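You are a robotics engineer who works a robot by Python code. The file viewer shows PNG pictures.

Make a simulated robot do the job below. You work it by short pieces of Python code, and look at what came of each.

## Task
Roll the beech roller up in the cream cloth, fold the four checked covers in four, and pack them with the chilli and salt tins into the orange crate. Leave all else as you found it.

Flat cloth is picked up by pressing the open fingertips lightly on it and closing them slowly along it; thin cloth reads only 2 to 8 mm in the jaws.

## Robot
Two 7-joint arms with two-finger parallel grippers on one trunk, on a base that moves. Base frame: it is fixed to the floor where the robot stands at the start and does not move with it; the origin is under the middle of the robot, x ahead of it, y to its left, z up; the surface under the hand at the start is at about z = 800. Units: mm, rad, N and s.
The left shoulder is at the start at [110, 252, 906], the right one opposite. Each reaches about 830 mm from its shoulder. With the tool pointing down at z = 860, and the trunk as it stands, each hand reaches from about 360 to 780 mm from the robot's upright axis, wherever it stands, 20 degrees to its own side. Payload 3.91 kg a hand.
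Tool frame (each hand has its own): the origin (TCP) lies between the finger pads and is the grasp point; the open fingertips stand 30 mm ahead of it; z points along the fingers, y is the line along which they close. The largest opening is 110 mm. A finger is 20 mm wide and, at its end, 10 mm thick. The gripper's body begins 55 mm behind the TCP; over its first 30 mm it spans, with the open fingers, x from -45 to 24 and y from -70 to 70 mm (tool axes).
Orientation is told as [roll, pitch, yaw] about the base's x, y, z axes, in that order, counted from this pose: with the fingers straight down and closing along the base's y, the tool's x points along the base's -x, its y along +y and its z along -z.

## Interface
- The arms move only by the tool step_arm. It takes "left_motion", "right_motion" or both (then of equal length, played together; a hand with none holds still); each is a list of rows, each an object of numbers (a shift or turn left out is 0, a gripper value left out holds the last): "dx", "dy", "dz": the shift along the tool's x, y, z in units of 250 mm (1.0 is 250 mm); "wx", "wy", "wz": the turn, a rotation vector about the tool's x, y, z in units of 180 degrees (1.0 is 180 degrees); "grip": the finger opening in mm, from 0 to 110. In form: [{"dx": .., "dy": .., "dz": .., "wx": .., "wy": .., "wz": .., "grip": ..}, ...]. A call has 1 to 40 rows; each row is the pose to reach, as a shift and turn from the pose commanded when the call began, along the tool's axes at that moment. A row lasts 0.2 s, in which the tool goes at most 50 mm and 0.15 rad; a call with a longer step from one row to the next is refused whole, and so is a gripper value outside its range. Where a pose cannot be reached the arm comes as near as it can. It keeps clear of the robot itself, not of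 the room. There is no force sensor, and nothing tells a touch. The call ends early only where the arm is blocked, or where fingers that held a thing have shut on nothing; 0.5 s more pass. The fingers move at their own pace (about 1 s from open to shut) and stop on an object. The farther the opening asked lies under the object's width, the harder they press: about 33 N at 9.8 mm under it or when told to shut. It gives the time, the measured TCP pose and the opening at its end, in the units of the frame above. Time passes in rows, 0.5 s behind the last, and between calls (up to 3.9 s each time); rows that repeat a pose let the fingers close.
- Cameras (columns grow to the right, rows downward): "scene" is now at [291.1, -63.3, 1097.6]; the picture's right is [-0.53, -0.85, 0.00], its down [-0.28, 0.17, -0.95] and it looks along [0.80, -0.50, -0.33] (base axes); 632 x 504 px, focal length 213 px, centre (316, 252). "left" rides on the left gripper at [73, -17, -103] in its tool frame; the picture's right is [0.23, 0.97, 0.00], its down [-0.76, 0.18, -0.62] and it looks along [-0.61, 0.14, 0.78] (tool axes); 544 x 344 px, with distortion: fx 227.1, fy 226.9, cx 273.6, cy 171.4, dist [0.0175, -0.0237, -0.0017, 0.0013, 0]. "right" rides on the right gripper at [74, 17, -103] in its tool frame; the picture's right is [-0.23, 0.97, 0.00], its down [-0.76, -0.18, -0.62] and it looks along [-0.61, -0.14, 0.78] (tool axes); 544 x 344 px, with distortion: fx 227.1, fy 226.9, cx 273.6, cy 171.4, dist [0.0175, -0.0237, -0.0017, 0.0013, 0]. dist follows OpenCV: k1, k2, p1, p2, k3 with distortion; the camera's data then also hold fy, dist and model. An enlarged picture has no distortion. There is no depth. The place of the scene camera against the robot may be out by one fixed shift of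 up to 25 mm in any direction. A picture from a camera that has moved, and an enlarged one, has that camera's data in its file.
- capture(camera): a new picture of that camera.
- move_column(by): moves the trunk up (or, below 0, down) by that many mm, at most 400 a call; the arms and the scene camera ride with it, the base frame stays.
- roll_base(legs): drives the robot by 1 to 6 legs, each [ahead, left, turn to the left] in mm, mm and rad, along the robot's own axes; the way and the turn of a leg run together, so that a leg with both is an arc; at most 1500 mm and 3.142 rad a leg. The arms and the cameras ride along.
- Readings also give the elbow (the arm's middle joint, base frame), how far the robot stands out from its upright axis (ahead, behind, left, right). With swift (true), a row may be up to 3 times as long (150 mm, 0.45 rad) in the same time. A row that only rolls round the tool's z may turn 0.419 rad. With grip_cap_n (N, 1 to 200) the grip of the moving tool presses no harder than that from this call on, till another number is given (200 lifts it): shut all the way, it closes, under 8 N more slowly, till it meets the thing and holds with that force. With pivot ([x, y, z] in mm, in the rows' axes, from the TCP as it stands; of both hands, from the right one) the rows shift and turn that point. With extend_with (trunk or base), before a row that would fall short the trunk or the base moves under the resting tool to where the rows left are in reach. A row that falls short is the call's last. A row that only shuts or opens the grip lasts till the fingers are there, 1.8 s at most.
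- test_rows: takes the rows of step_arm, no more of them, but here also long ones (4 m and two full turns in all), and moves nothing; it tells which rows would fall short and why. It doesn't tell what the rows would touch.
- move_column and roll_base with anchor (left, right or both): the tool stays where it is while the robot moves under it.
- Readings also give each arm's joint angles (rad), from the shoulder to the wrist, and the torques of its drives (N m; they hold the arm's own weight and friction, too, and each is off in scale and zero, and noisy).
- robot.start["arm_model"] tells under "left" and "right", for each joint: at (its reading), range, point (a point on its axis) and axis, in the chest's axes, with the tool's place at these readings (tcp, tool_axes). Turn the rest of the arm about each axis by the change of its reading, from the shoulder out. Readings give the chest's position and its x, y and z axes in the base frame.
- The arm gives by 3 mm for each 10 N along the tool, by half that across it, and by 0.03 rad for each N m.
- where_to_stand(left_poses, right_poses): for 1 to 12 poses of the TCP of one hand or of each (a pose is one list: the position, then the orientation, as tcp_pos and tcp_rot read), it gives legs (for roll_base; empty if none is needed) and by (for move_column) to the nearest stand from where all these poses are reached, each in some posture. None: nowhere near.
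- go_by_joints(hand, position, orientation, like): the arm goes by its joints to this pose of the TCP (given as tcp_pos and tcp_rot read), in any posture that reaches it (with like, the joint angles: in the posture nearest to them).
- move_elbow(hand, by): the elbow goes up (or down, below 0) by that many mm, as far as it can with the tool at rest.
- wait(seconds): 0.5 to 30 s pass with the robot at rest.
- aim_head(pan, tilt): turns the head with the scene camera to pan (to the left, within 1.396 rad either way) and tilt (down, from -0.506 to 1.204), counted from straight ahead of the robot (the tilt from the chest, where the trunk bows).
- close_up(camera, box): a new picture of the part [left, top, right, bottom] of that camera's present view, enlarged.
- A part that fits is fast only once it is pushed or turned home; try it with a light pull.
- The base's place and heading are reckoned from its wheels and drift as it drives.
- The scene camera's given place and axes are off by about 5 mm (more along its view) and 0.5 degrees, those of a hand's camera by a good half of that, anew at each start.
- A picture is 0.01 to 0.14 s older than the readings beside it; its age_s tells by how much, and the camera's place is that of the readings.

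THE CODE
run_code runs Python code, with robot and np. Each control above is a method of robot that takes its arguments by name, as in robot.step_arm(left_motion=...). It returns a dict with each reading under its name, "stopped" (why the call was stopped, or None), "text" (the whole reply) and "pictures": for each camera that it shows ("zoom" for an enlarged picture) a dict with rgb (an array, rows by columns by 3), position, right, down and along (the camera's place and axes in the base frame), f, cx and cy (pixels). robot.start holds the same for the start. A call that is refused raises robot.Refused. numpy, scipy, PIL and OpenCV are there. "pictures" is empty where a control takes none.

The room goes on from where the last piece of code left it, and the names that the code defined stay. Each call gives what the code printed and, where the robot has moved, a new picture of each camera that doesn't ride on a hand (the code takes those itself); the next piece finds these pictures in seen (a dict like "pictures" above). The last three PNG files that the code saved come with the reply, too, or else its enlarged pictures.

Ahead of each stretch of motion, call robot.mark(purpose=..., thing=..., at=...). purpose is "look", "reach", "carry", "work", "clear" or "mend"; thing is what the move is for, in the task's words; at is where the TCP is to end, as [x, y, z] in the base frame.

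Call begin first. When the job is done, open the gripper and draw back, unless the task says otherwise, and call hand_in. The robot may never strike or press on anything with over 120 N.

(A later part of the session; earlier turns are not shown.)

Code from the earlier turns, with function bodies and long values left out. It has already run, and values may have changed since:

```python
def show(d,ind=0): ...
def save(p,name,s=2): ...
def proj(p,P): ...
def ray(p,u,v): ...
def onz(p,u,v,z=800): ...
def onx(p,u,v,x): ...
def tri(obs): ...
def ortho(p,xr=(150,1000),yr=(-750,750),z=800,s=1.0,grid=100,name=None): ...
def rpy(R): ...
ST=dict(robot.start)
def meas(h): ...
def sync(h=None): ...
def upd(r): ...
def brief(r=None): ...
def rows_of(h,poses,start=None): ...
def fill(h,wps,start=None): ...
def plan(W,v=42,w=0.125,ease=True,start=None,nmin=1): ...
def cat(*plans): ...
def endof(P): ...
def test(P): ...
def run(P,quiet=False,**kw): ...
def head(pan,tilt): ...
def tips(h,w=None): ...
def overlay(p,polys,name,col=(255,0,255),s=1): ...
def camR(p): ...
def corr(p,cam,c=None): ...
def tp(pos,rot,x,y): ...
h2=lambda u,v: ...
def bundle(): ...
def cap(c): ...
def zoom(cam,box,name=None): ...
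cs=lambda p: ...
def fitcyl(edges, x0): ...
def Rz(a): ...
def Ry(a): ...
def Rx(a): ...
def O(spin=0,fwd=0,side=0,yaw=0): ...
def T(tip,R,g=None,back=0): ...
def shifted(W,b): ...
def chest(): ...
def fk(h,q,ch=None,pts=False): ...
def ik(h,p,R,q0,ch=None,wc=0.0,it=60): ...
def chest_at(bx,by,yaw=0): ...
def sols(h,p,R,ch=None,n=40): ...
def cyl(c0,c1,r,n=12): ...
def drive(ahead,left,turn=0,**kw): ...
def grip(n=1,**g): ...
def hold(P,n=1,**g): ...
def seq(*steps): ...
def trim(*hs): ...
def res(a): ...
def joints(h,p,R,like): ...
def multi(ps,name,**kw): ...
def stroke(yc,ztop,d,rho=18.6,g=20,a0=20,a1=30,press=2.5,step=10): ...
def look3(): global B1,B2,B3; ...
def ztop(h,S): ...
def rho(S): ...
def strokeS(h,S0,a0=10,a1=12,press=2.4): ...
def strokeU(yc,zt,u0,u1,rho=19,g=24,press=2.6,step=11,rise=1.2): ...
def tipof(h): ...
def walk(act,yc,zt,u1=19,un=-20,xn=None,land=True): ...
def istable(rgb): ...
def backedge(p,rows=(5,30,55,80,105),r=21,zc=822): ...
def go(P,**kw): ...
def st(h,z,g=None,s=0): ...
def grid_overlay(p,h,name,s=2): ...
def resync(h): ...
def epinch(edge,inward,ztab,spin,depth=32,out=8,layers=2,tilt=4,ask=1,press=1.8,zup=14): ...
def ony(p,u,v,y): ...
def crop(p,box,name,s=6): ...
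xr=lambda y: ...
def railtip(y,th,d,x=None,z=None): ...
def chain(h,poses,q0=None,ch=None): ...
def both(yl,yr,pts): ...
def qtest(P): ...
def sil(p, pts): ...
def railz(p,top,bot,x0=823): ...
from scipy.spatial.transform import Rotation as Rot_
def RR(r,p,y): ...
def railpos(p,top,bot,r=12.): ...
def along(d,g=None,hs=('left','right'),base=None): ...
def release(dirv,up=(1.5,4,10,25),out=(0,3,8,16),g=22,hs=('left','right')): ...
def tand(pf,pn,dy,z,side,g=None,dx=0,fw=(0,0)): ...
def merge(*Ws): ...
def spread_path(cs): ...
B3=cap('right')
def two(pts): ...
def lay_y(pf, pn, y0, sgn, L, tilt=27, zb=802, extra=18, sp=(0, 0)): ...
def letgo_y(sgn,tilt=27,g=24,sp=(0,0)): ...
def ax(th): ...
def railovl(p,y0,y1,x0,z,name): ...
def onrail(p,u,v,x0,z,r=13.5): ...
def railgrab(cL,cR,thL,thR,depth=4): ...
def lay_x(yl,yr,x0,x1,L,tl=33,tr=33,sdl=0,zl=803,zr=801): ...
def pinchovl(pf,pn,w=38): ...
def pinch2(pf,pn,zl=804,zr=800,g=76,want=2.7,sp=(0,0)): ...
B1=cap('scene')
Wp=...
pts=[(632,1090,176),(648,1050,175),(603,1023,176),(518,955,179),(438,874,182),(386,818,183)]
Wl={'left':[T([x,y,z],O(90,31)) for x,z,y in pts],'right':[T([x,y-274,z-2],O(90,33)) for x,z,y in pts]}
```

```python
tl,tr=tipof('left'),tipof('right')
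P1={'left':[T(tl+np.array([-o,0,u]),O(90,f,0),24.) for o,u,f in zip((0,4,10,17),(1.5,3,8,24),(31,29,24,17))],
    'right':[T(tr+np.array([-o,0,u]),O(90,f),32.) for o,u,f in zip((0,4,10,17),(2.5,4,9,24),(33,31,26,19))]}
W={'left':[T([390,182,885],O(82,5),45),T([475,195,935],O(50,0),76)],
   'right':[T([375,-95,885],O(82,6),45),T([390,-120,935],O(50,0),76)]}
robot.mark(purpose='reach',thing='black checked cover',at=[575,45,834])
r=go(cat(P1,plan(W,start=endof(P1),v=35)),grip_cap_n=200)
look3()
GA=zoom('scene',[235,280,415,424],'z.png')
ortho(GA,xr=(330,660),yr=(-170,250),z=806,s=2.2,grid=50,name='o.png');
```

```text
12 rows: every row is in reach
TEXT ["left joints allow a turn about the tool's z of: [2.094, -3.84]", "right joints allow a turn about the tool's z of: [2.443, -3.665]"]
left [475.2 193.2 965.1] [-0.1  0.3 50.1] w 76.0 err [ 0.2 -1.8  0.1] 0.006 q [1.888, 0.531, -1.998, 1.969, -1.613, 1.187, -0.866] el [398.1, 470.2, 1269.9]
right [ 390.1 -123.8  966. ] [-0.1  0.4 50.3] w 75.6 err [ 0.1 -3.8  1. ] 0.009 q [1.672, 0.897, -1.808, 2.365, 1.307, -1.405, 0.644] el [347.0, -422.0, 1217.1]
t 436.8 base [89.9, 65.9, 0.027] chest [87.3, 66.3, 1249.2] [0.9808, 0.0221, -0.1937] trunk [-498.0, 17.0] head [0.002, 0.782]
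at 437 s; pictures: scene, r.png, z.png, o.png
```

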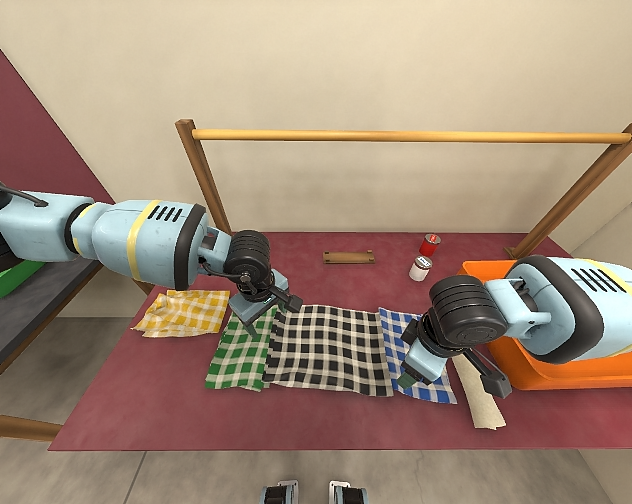

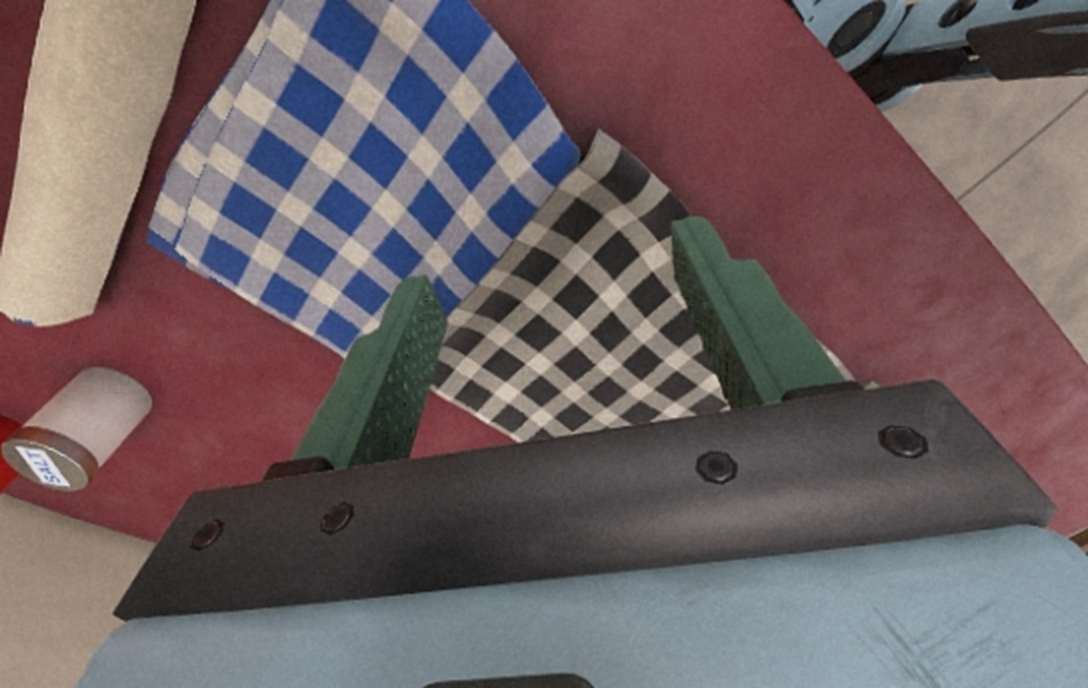

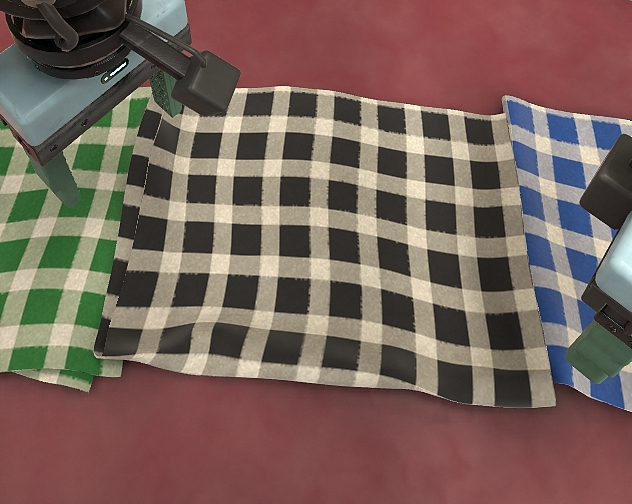

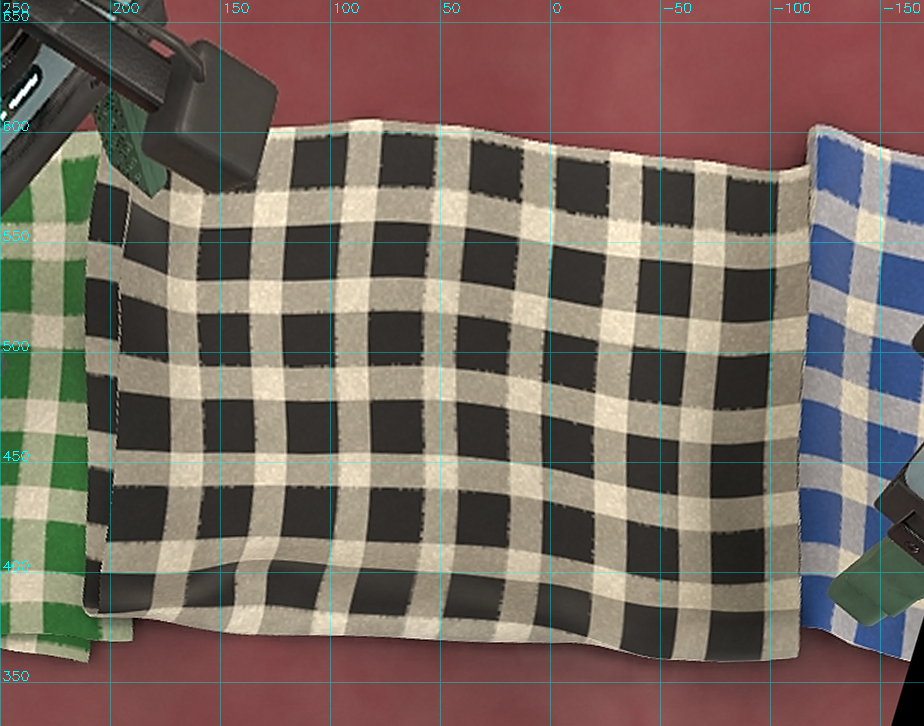

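```python
pf,pn=(561,42),(385,46)
Wa={'left':[T([540,95,885],O(15),76),T([*pf,826],O(0),76)],'right':[T([380,-5,885],O(15),76),T([*pn,826],O(0),76)]}
pf2,pn2=(561,44),(385,44)
Wb=merge(tand(pf,pn,0,804,0),tand(pf,pn,-10,900,0),tand(pf2,pn2,-50,958,-6),lay_y((561,0),(385,0),-55,1,124,tilt=30))
t=qtest(seq((Wa,dict(v=80,w=0.3)),(Wb,dict(v=80,w=0.3)))); print(t)
if 'short' not in t:
    r=go(plan(Wa,v=[35,25]))
    look3(); pinchovl(pf,pn)
```

```text
every row is in reach
10 rows: every row is in reach
TEXT ["left joints allow a turn about the tool's z of: [1.047, -4.887]", "right joints allow a turn about the tool's z of: [1.745, -5.061]"]
left [561.5  39.3 857.6] [-0.5  0.1  0.1] w 76.0 err [ 0.5 -2.7  1.6] 0.009 q [1.595, -0.035, -1.974, 1.131, -1.559, 1.131, -1.965] el [426.9, 287.0, 1176.3]
right [384.   42.  855.5] [-0.5  0.1  0.5] w 75.6 err [-1.  -4.  -0.5] 0.013 q [1.36, 0.325, -1.798, 1.96, 1.073, -1.415, 1.735] el [409.9, -257.0, 1110.0]
t 439.4 base [89.9, 65.9, 0.027] chest [87.6, 66.3, 1248.7] [0.9804, 0.022, -0.1959] trunk [-498.0, 17.0] head [0.002, 0.782]
at 439 s; pictures: scene, l.png, r.png
```

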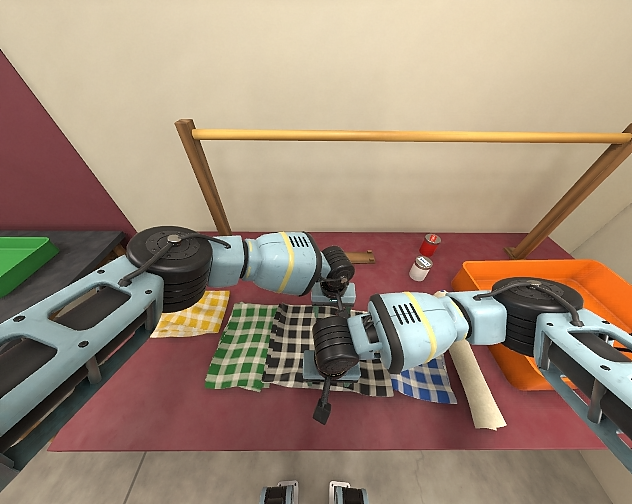

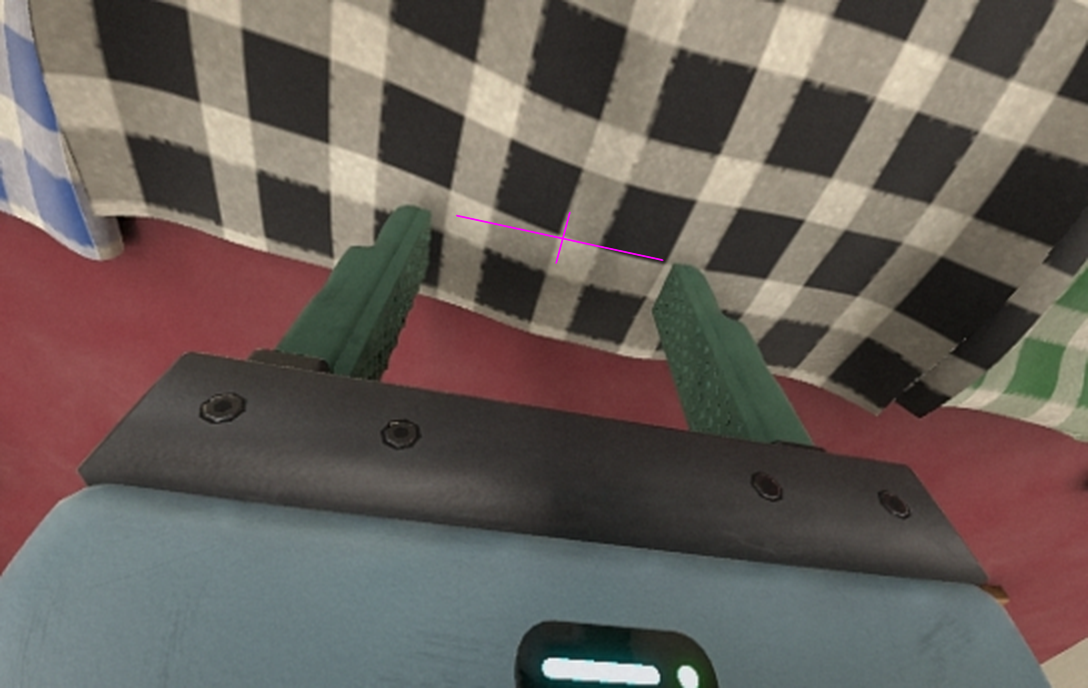

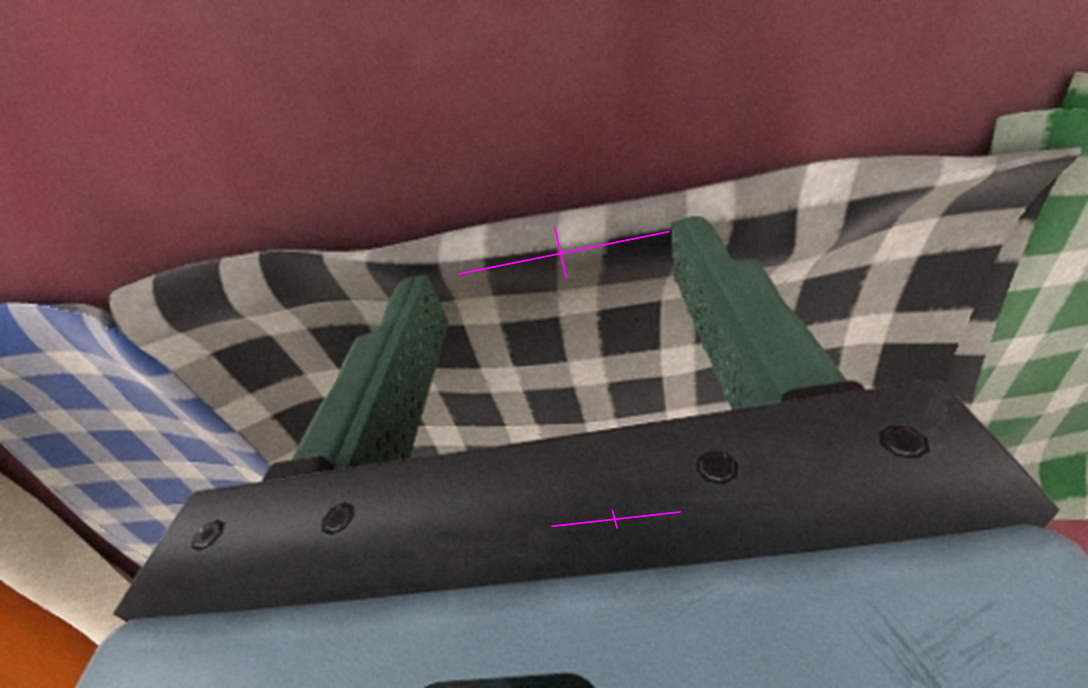

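```python
resync('left'); resync('right')
pf,pn=(562,43),(386,47)
pinch2(pf,pn)
robot.mark(purpose='work',thing='black checked cover',at=[562,20,850])
W={'left':[T([*pf,815],O(0)),T([pf[0],pf[1]+1,848],O(0))],'right':[T([*pn,812],O(0)),T([pn[0],pn[1]-1,845],O(0))]}
r=go(plan(W,v=[8,14]))
look3()
```

```text
5 rows: every row is in reach
press {'left': np.float64(2.6000000000001364), 'right': np.float64(2.5)}
TEXT ["left joints allow a turn about the tool's z of: [0.873, -4.887]", "right joints allow a turn about the tool's z of: [2.094, -5.061]"]
left [561.4  41.9 836.6] [-0.2 -0.3 -0.2] w 4.4 err [-0.6 -1.1  1.7] 0.008 q [1.555, -0.047, -1.993, 1.089, -1.58, 1.105, -1.983] el [424.0, 282.9, 1163.1]
right [386.6  46.5 832.6] [ 0.1 -0.1  0.1] w 4.8 err [ 0.6 -0.5  1.8] 0.003 q [1.328, 0.307, -1.824, 1.899, 1.037, -1.367, 1.723] el [406.0, -251.9, 1099.9]
t 449.2 base [89.9, 65.9, 0.027] chest [87.1, 66.2, 1248.8] [0.9805, 0.022, -0.1953] trunk [-498.0, 17.0] head [0.002, 0.782]
5 rows: every row is in reach
TEXT ["left joints allow a turn about the tool's z of: [1.047, -4.887]", "right joints allow a turn about the tool's z of: [1.745, -4.887]"]
left [562.   44.  878.2] [-0.1 -0.3 -0.1] w 4.4 err [0.  0.  0.2] 0.006 q [1.635, -0.005, -1.96, 1.194, -1.559, 1.157, -1.943] el [430.0, 296.2, 1190.0]
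right [386.5  45.5 875.4] [0.2 0.1 0.1] w 4.6 err [ 0.5 -0.5  0.4] 0.005 q [1.386, 0.328, -1.765, 1.988, 1.108, -1.438, 1.745] el [414.1, -258.1, 1117.9]
t 450.7 base [89.9, 65.9, 0.027] chest [87.8, 66.1, 1248.8] [0.9804, 0.022, -0.196] trunk [-498.0, 17.0] head [0.002, 0.782]
at 451 s; pictures: scene, l.png, r.png
```

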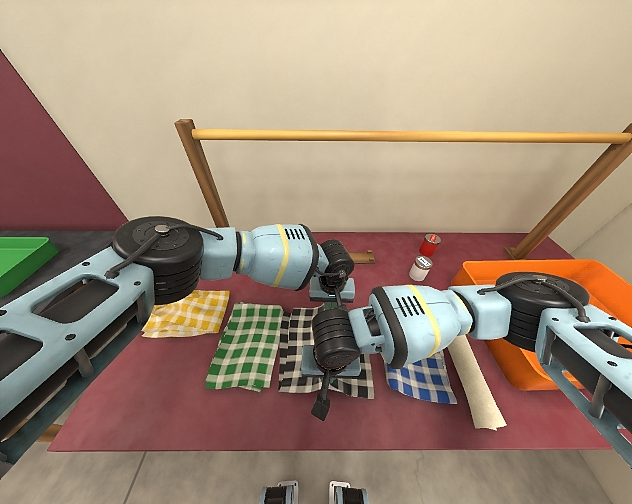

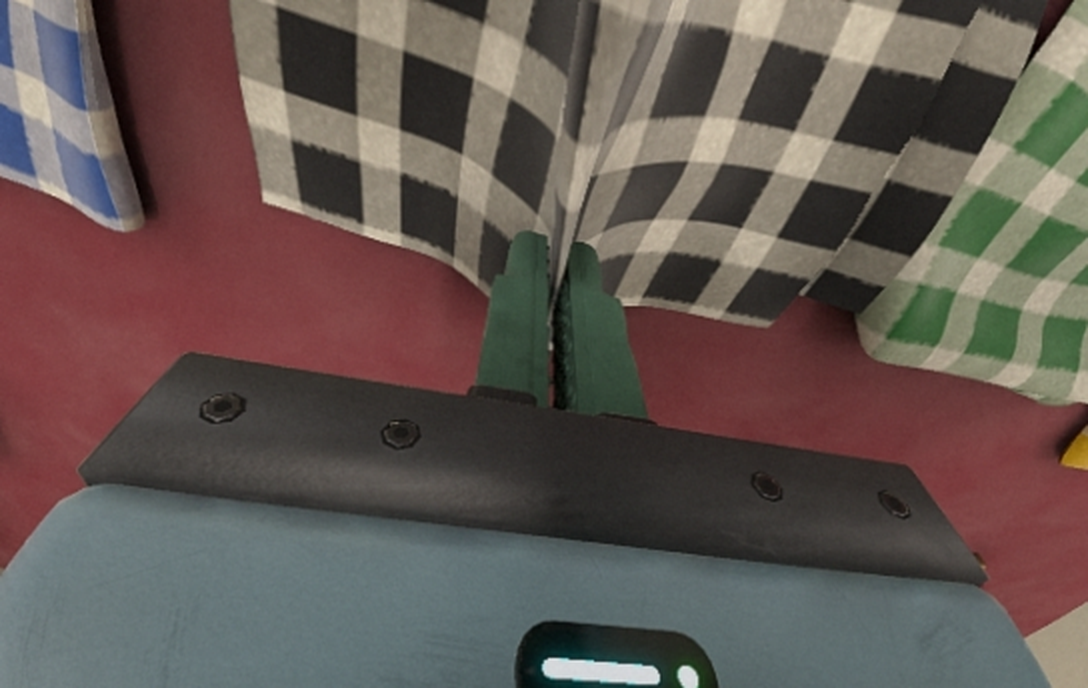

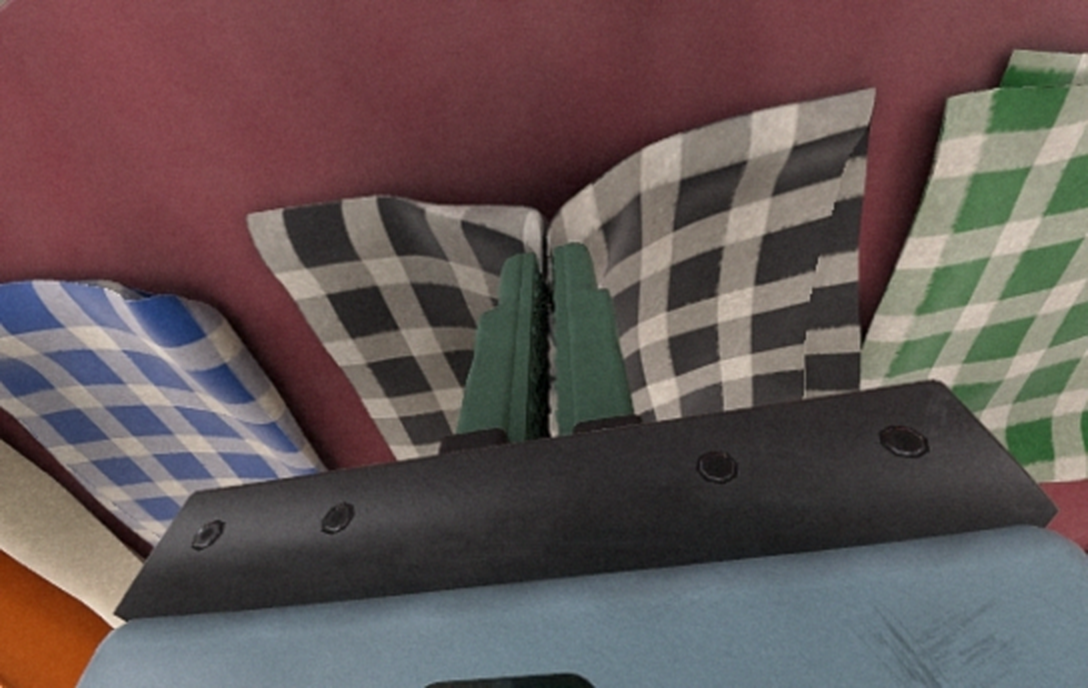

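```python
pf2,pn2=(562.5,45),(386,45)
W=merge(tand(pf2,pn2,-2,905,0),tand(pf2,pn2,-22,975,-2))
r=go(plan(W,v=[18,18]))
look3()
GC=zoom('right',[190,20,350,150],'z.png')
```

```text
9 rows: every row is in reach
TEXT ["left joints allow a turn about the tool's z of: [1.047, -5.061]", "right joints allow a turn about the tool's z of: [1.222, -4.712]"]
left [ 562.    24.  1007.3] [-2.1 -0.1 -0.1] w 4.4 err [-0.5 -0.   0.3] 0.004 q [1.847, 0.023, -1.833, 1.307, -1.414, 1.307, -1.911] el [435.1, 304.1, 1262.9]
right [ 386.    23.2 1004.4] [-2.1  0.2 -0.2] w 4.6 err [ 0.  -0.8  0.9] 0.005 q [1.592, 0.386, -1.574, 2.173, 1.408, -1.641, 1.812] el [429.9, -274.9, 1188.0]
t 452.9 base [89.9, 65.9, 0.027] chest [87.8, 66.2, 1248.7] [0.9803, 0.022, -0.1963] trunk [-498.0, 17.0] head [0.002, 0.782]
at 454 s; pictures: scene, l.png, r.png, z.png
```

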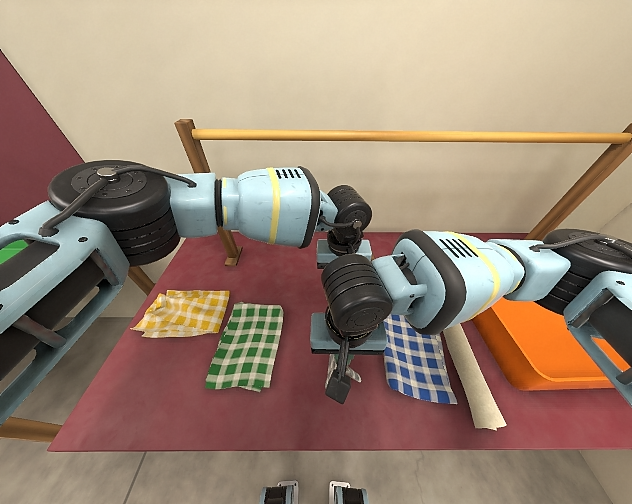

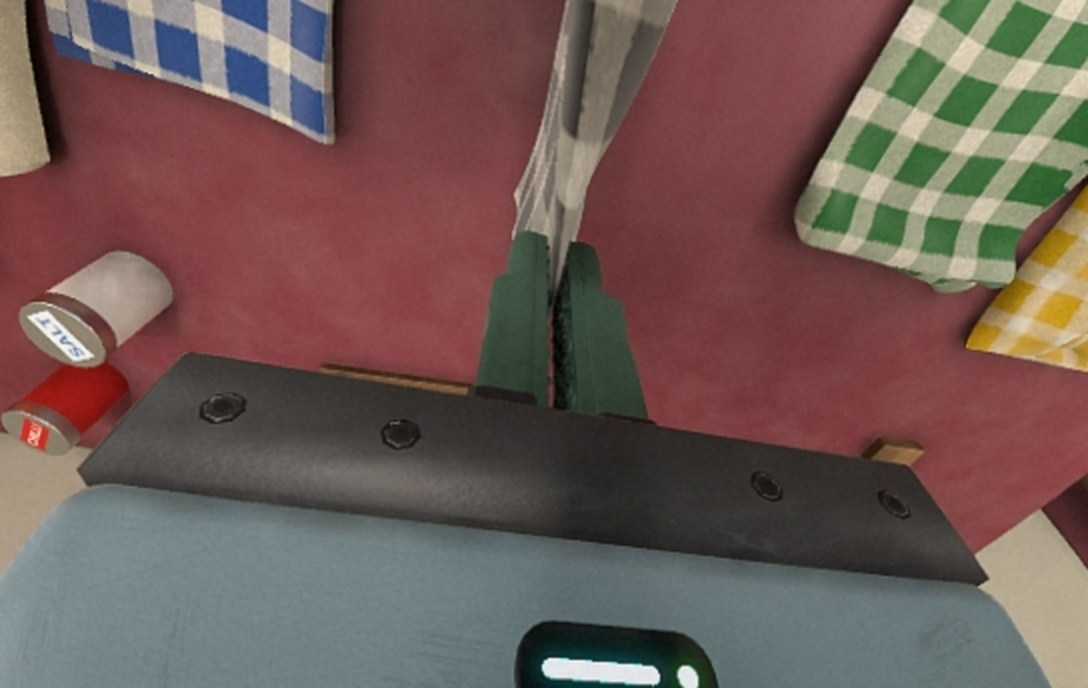

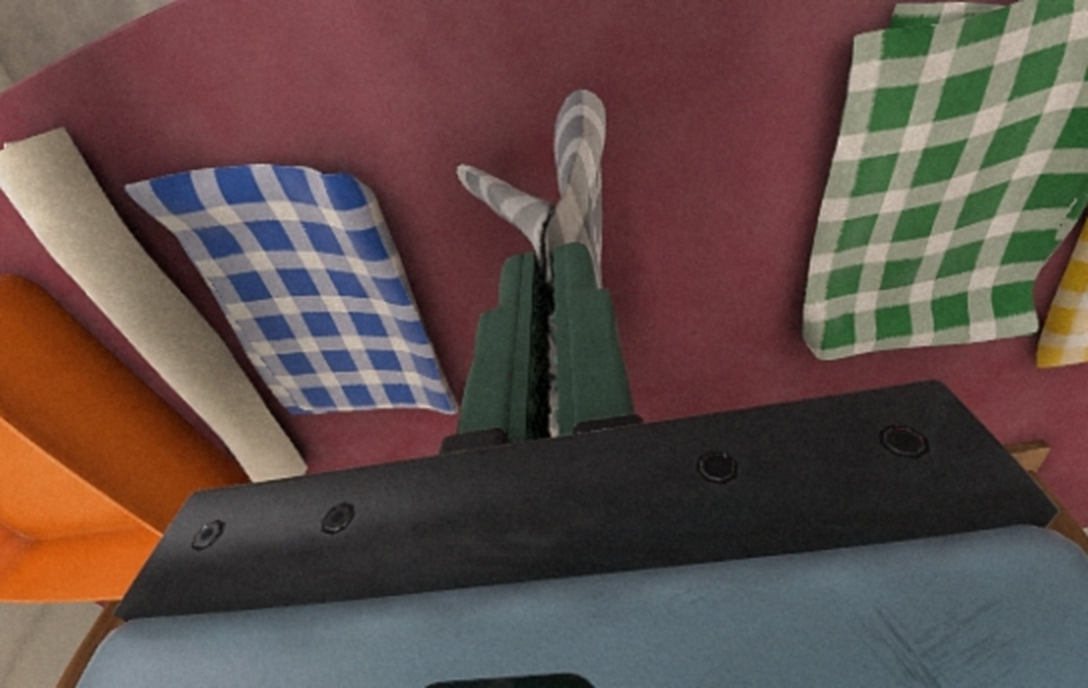

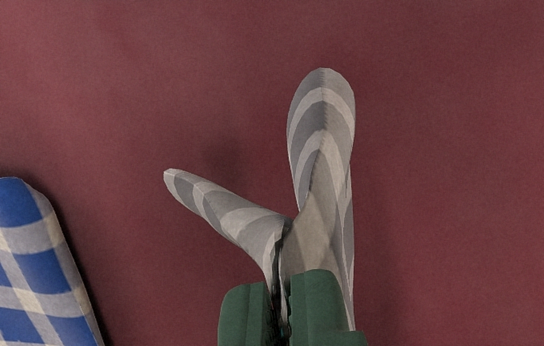

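```python
Wl=lay_y((562.5,0),(386,0),-66,1,142,tilt=30)
robot.mark(purpose='work',thing='black checked cover',at=[562,97,843])
r=go(plan(Wl,v=[22,16,18,20,16]))
look3()
```

```text
19 rows: every row is in reach
TEXT ["left joints allow a turn about the tool's z of: [0.698, -5.934]", "right joints allow a turn about the tool's z of: [1.396, -4.712]"]
left [562.7  97.  844.8] [-30.   -0.2  -0.1] w 4.2 err [0.2 0.  0.8] 0.005 q [1.424, 0.384, -1.782, 1.375, -1.47, 0.754, -2.304] el [398.0, 423.0, 1132.2]
right [386.3  96.7 842. ] [-30.2  -0.2   0.1] w 3.6 err [ 0.3 -0.3  1.5] 0.006 q [1.442, -0.19, -1.998, 1.426, 1.379, -1.702, 1.752] el [412.1, -89.2, 1131.2]
t 458.6 base [89.9, 65.9, 0.027] chest [87.5, 66.1, 1249.1] [0.9806, 0.022, -0.1947] trunk [-498.0, 17.0] head [0.002, 0.782]
at 459 s; pictures: scene, l.png, r.png
```

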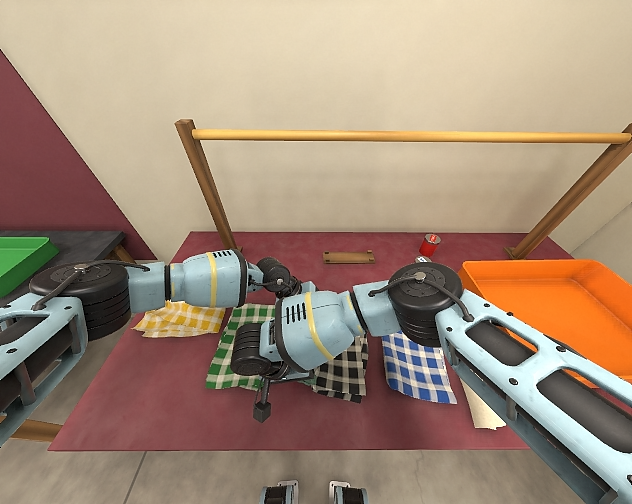

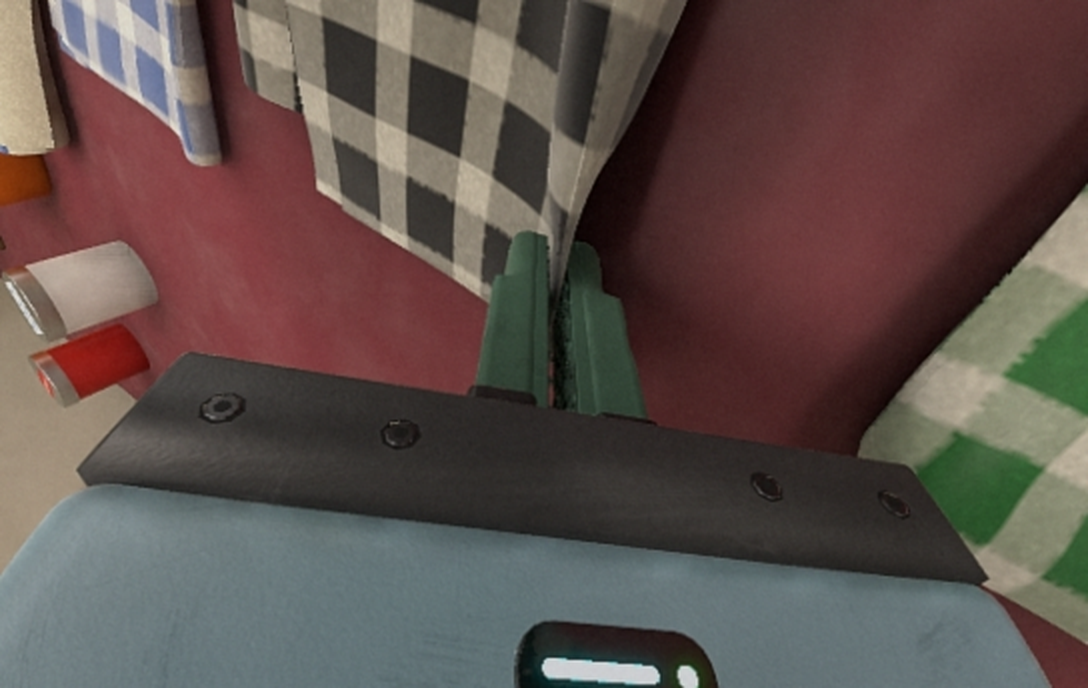

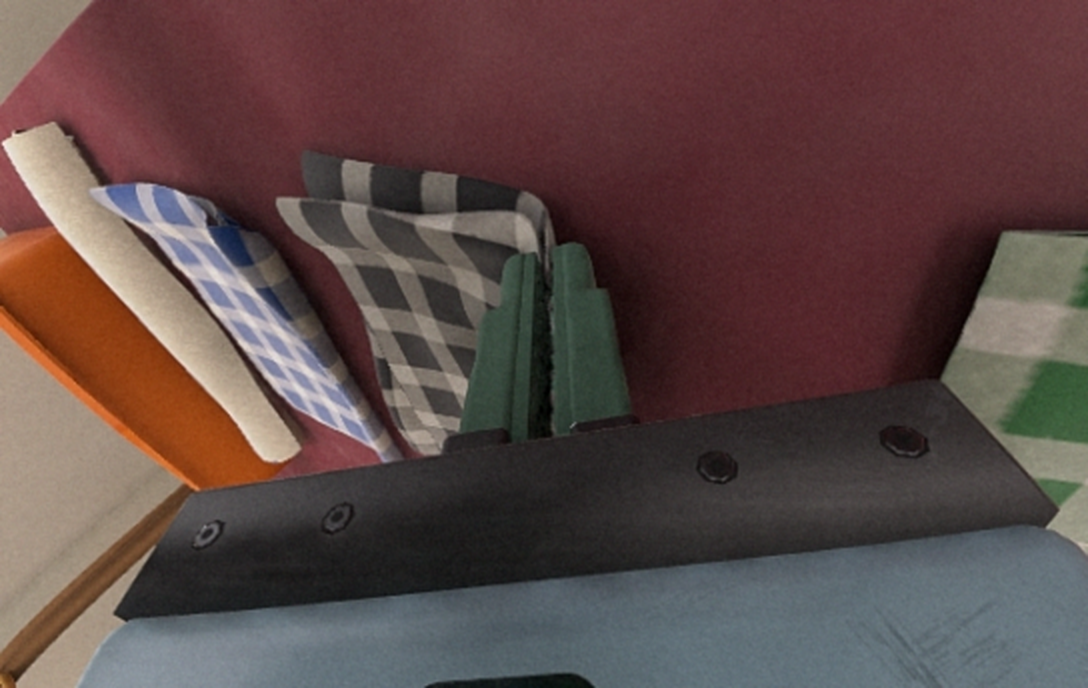

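```python
P1=letgo_y(1,tilt=30)
W={'left':[T([570,160,905],O(5,0,-4),45),T([585,235,950],O(10),60)],
   'right':[T([388,95,905],O(5,0,-2),45),T([385,-110,975],O(20),60)]}
robot.mark(purpose='clear',thing='black checked cover',at=[585,235,980])
W['right'][1]=T([385,-130,960],O(20),60)
r=go(cat(P1,plan(W,start=endof(P1),v=40)))
look3()
GA=zoom('scene',[265,285,405,415],'z.png')
ortho(GA,xr=(320,650),yr=(-150,200),z=810,s=2.2,grid=50,name='o.png');
```

```text
15 rows: every row is in reach
TEXT ["left joints allow a turn about the tool's z of: [1.047, -5.061]", "right joints allow a turn about the tool's z of: [1.745, -4.189]"]
left [584.5 234.9 979.6] [-0.1 -0.3 10. ] w 59.2 err [-0.5 -0.1 -0.4] 0.005 q [1.85, 0.524, -1.913, 1.574, -1.503, 1.265, -1.96] el [400.8, 467.1, 1258.8]
right [ 384.1 -130.2  990.3] [ 0.2  0.  19.8] w 59.8 err [-0.9 -0.2  0.3] 0.006 q [1.738, 0.941, -1.791, 2.417, 1.375, -1.421, 1.169] el [338.0, -432.0, 1231.1]
t 462.3 base [89.9, 65.9, 0.027] chest [88.0, 66.4, 1248.6] [0.9802, 0.0221, -0.197] trunk [-498.0, 17.0] head [0.002, 0.782]
at 462 s; pictures: scene, r.png, z.png, o.png
```

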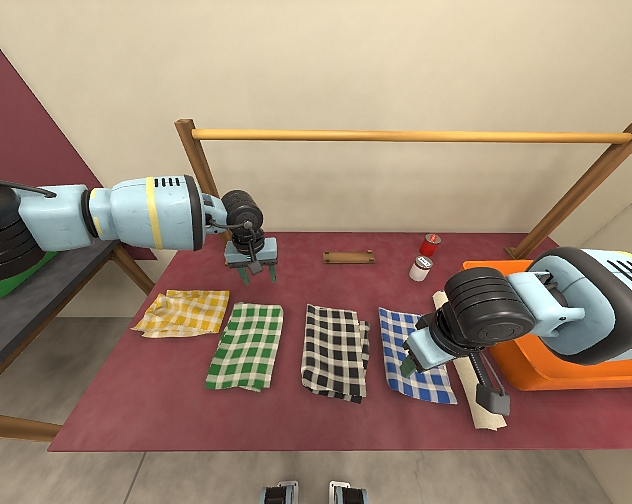

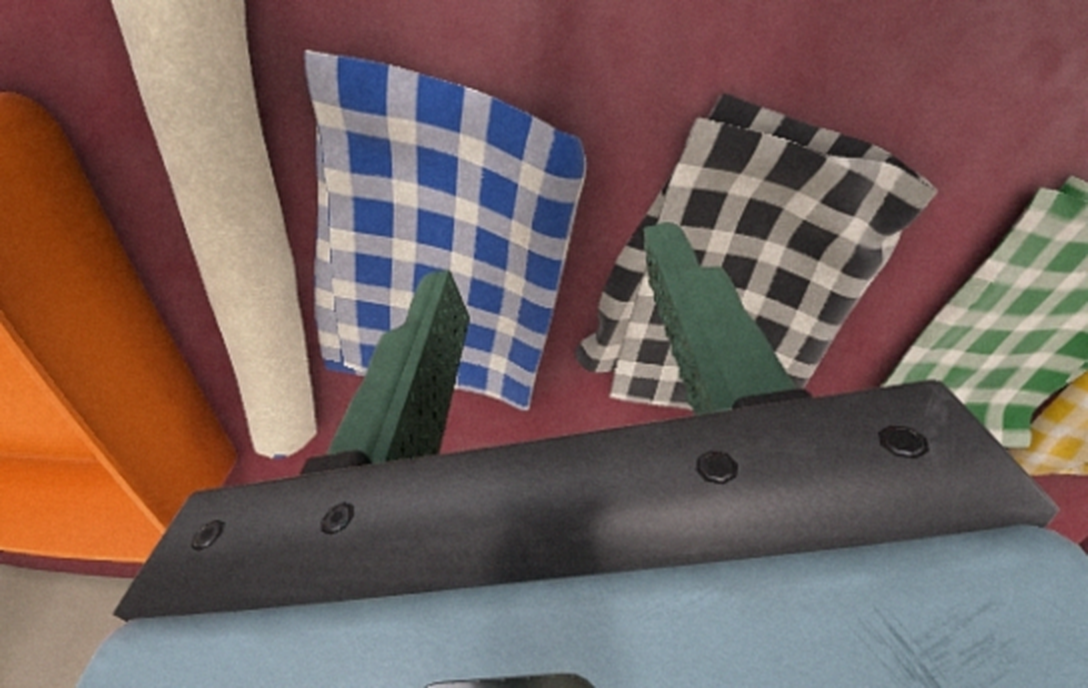

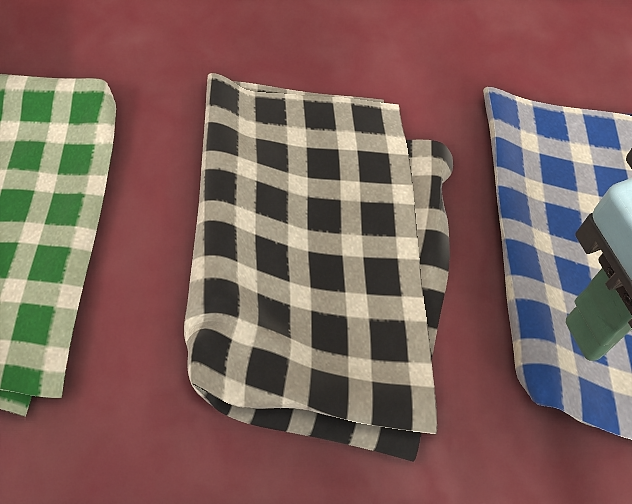

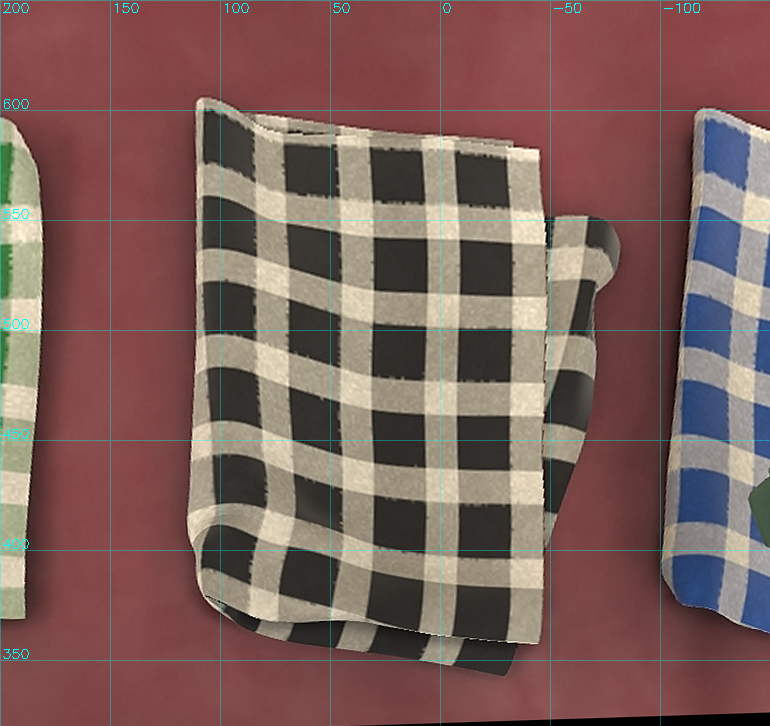

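```python
def rpy(R):
    return Rot_.from_matrix(R@np.diag([-1.,1,-1])).as_euler('xyz').tolist()
def pose6(w): return [float(x) for x in w[0]]+rpy(w[1])
WA=lay_y((632,0),(447,0),-440,-1,128,tilt=28,zb=806)
WB=lay_y((640,0),(458,0),-775,1,128,tilt=28,zb=806)
for nm,Wx in (('A',WA),('B',WB)):
    r=robot.where_to_stand(left_poses=[pose6(w) for w in Wx['left']],right_poses=[pose6(w) for w in Wx['right']])
    print(nm,r['text'])
r=robot.where_to_stand(left_poses=[pose6(w) for w in WA['left']+WB['left']],right_poses=[pose6(w) for w in WA['right']+WB['right']]); print(r['text'])
print(ST['stands out'])
```

```text
A legs: [[75.0, -675.0, 0.0]]
by: -100.0
B legs: [[75.0, -675.0, 0.0], [0.0, 0.0, -0.262]]
by: -100.0
legs: [[0.0, -525.0, 0.0], [0.0, 0.0, -0.524]]
by: -100.0
[550.0, 280.0, 470.0, 570.0]
at 462 s; pictures: scene
```

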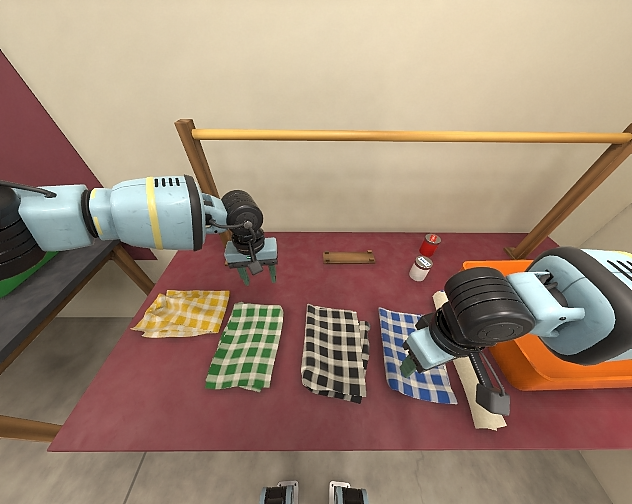

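```python
robot.mark(purpose='reach',thing='green checked cover',at=[580,205,836])
r=robot.move_column(by=-100); upd(r); resync('left'); resync('right'); brief(r)
B1=cap('scene'); B2=cap('left')
GA=zoom('scene',[165,280,315,410],'z.png')
ortho(GA,xr=(330,660),yr=(100,400),z=812,s=2.2,grid=50,name='o.png');
```

```text
TEXT ['the right hand was carried 13.0 mm aside']
left [585.4 235.2 881.1] [-0.1 -0.1 10. ] w 59.2 err [0. 0. 0.] 0.001 q [1.834, 0.635, -1.485, 1.784, -1.744, 1.566, -1.848] el [424.1, 499.1, 1076.8]
right [ 371.  -131.1  854.9] [ 2.3  6.6 19.9] w 59.8 err [0. 0. 0.] 0.037 q [1.576, 0.969, -1.461, 2.51, 1.314, -1.621, 1.201] el [356.9, -436.9, 1039.9]
t 464.0 base [89.9, 65.9, 0.027] chest [136.0, 67.3, 1142.8] [0.8903, 0.02, -0.455] trunk [-398.0, 117.0] head [0.002, 0.782]
at 464 s; pictures: scene, z.png, o.png
```

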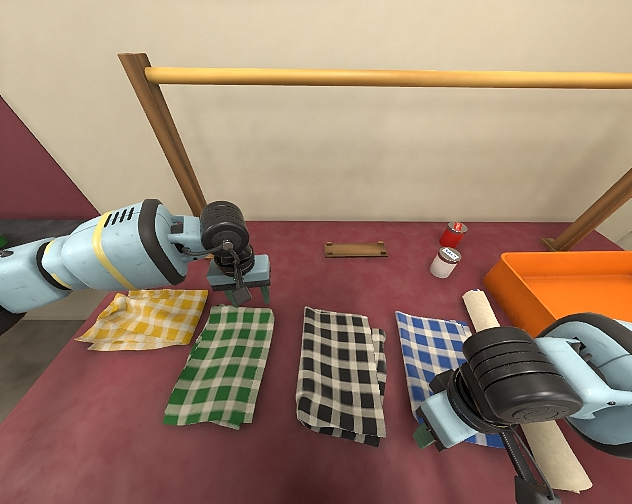

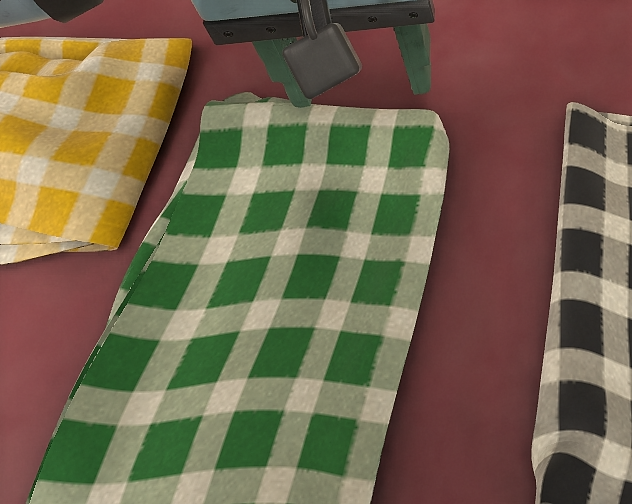

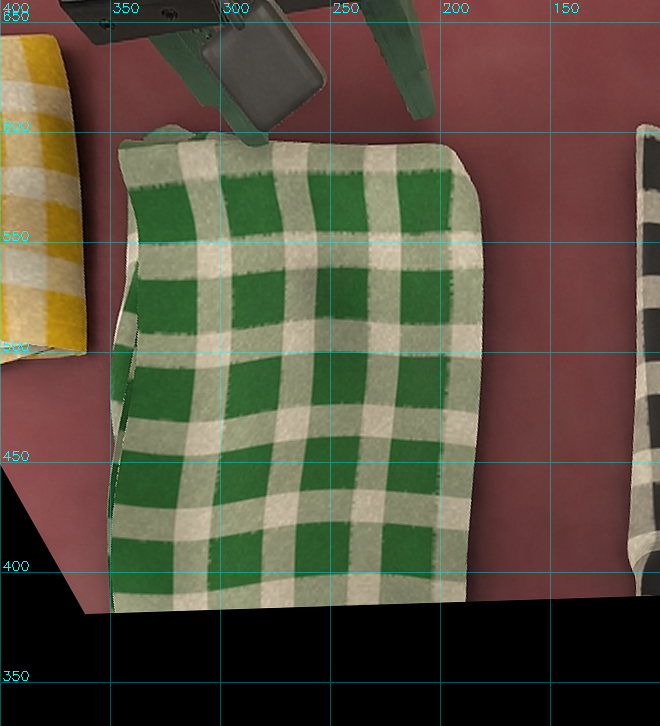

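```python
def spinch(edge,inward,ztab,spin,depth=46,out=9,thick=5.6,press=2.0,zup=24):
    edge=np.array(edge,float); n=np.array(inward,float); n/=np.linalg.norm(n)
    def pose(g,gc,phi,dz=0,ask=None):
        c=edge+n*(depth-gc/2); z=ztab+thick-g/2*np.tan(np.radians(phi))-press+dz
        ax_=np.cross([0,0,-1.],[n[0],n[1],0]); R=Rot_.from_rotvec(ax_*np.radians(phi)).as_matrix()@O(spin)
        return T([c[0],c[1],z],R,g if ask is None else ask)
    g0=depth+out; p0=np.degrees(np.arctan(thick/g0))
    ap=[pose(g0,g0,p0,zup),pose(g0,g0,p0,5),pose(g0,g0,p0)]
    gs=list(np.linspace(g0,14,int(np.ceil((g0-14)/7.5))+1))
    cl=[]
    for i,g in enumerate(gs):
        gn=gs[i+1] if i+1<len(gs) else 8
        cl.append(pose(g,gn,min(11,np.degrees(np.arctan(thick/g)))))
    cl+= [pose(8,6,11,0.5,1),pose(8,6,11,1.2,1),pose(8,6,11,2.0,1)]
    return ap,cl
apL,clL=spinch((574,182),(0,1),802.2,0); apR,clR=spinch((396,188),(0,1),801.2,0)
for w in apL+clL: print((w[0]+30*w[1][:,2]).round(1),w[1][:,2].round(2),round(w[2],1))
W={'left':[T([580,218,858],O(4,0,3),55),apL[0]],'right':[T([392,20,880],O(10,0,2),55),apR[0]]}
P=plan(W,v=[35,35])
print([ (w[0]+30*w[1][:,2]).round(0).tolist() for w in P['right']])
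Wb={'left':[apL[2],clL[-1],T([574,215,960],O(0))],'right':[apR[2],clR[-1],T([396,215,960],O(0))]}
print(qtest(seq((W,dict(v=80,w=.3)),(Wb,dict(v=80,w=.3)))))
```

```text
[574.  200.5 827. ] [ 0.   0.1 -1. ] 55
[574.  200.5 808. ] [ 0.   0.1 -1. ] 55
[574.  200.5 803. ] [ 0.   0.1 -1. ] 55
[574.  203.9 803. ] [ 0.   0.1 -1. ] 55.0
[574.  207.3 803. ] [ 0.   0.1 -1. ] 48.2
[574.  210.8 803. ] [ 0.   0.1 -1. ] 41.3
[574.  214.2 803. ] [ 0.   0.2 -1. ] 34.5
[574.  217.6 803.1] [ 0.   0.2 -1. ] 27.7
[574.  221.  803.8] [ 0.   0.2 -1. ] 20.8
[574.  224.  804.4] [ 0.   0.2 -1. ] 14.0
[574.  225.  805.5] [ 0.   0.2 -1. ] 1
[574.  225.  806.2] [ 0.   0.2 -1. ] 1
[574. 225. 807.] [ 0.   0.2 -1. ] 1
[[372.0, -115.0, 836.0], [378.0, -85.0, 852.0], [383.0, -55.0, 866.0], [388.0, -25.0, 875.0], [391.0, 6.0, 879.0], [393.0, 36.0, 880.0], [394.0, 67.0, 877.0], [394.0, 98.0, 871.0], [395.0, 129.0, 863.0], [396.0, 161.0, 851.0], [396.0, 192.0, 835.0], [396.0, 206.0, 826.0]]
every row is in reach
at 464 s; pictures: scene
```

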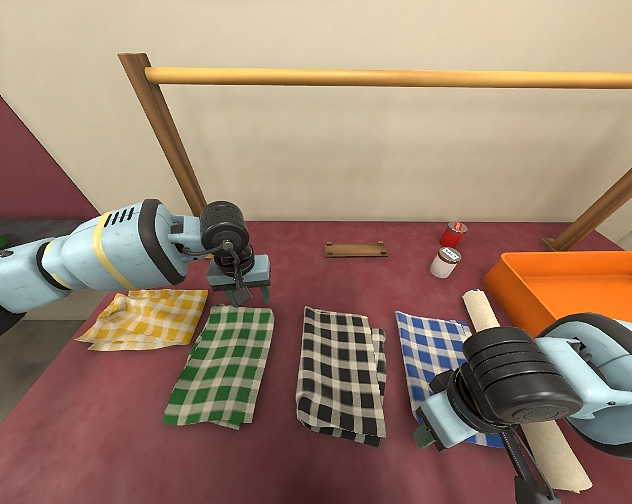

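```python
W={'left':[T([583,226,856],O(7,0,2),55),T([577,208,848],O(2,0,5),55),apL[0]],'right':[T([388,-40,880],O(12,0,2),55),T([395,180,862],O(2,0,5),55),apR[0]]}
r=go(plan(W,v=[35,38,22]))
look3()
def edgeovl(eL,eR,nL,nR=None,depth=46,out=9):
    nR=nL if nR is None else nR
    polys=[]
    for e,n in ((eL,nL),(eR,nR)):
        e=np.array(list(e)+[0.]); n=np.array(list(n)+[0.]); t=np.array([-n[1],n[0],0])
        for d,z in ((-out,803),(depth,809)):
            polys.append([e+n*d+t*10+[0,0,z],e+n*d-t*10+[0,0,z]])
    overlay(B2,polys[:2],'l.png',s=2); overlay(B3,polys[2:],'r.png',s=2)
edgeovl((574,182),(396,188),(0,1))
```

```text
12 rows: every row is in reach
TEXT ["left joints allow a turn about the tool's z of: [1.047, -5.061]", "right joints allow a turn about the tool's z of: [1.396, -4.887]"]
left [573.6 197.2 855.3] [ 5.9 -0.1 -0.1] w 56.2 err [-0.4 -0.3 -1.5] 0.003 q [1.827, 0.494, -1.564, 1.749, -1.808, 1.609, -1.906] el [445.0, 458.2, 1068.9]
right [395.2 204.5 853.3] [5.4 2.3 0.3] w 53.8 err [-0.8  1.  -2.5] 0.041 q [1.637, -0.099, -1.525, 1.768, 1.201, -1.627, 1.848] el [460.0, -115.0, 1006.0]
t 466.9 base [89.9, 65.9, 0.027] chest [135.9, 67.4, 1143.1] [0.8905, 0.02, -0.4545] trunk [-398.0, 117.0] head [0.002, 0.782]
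at 467 s; pictures: scene, l.png, r.png
```

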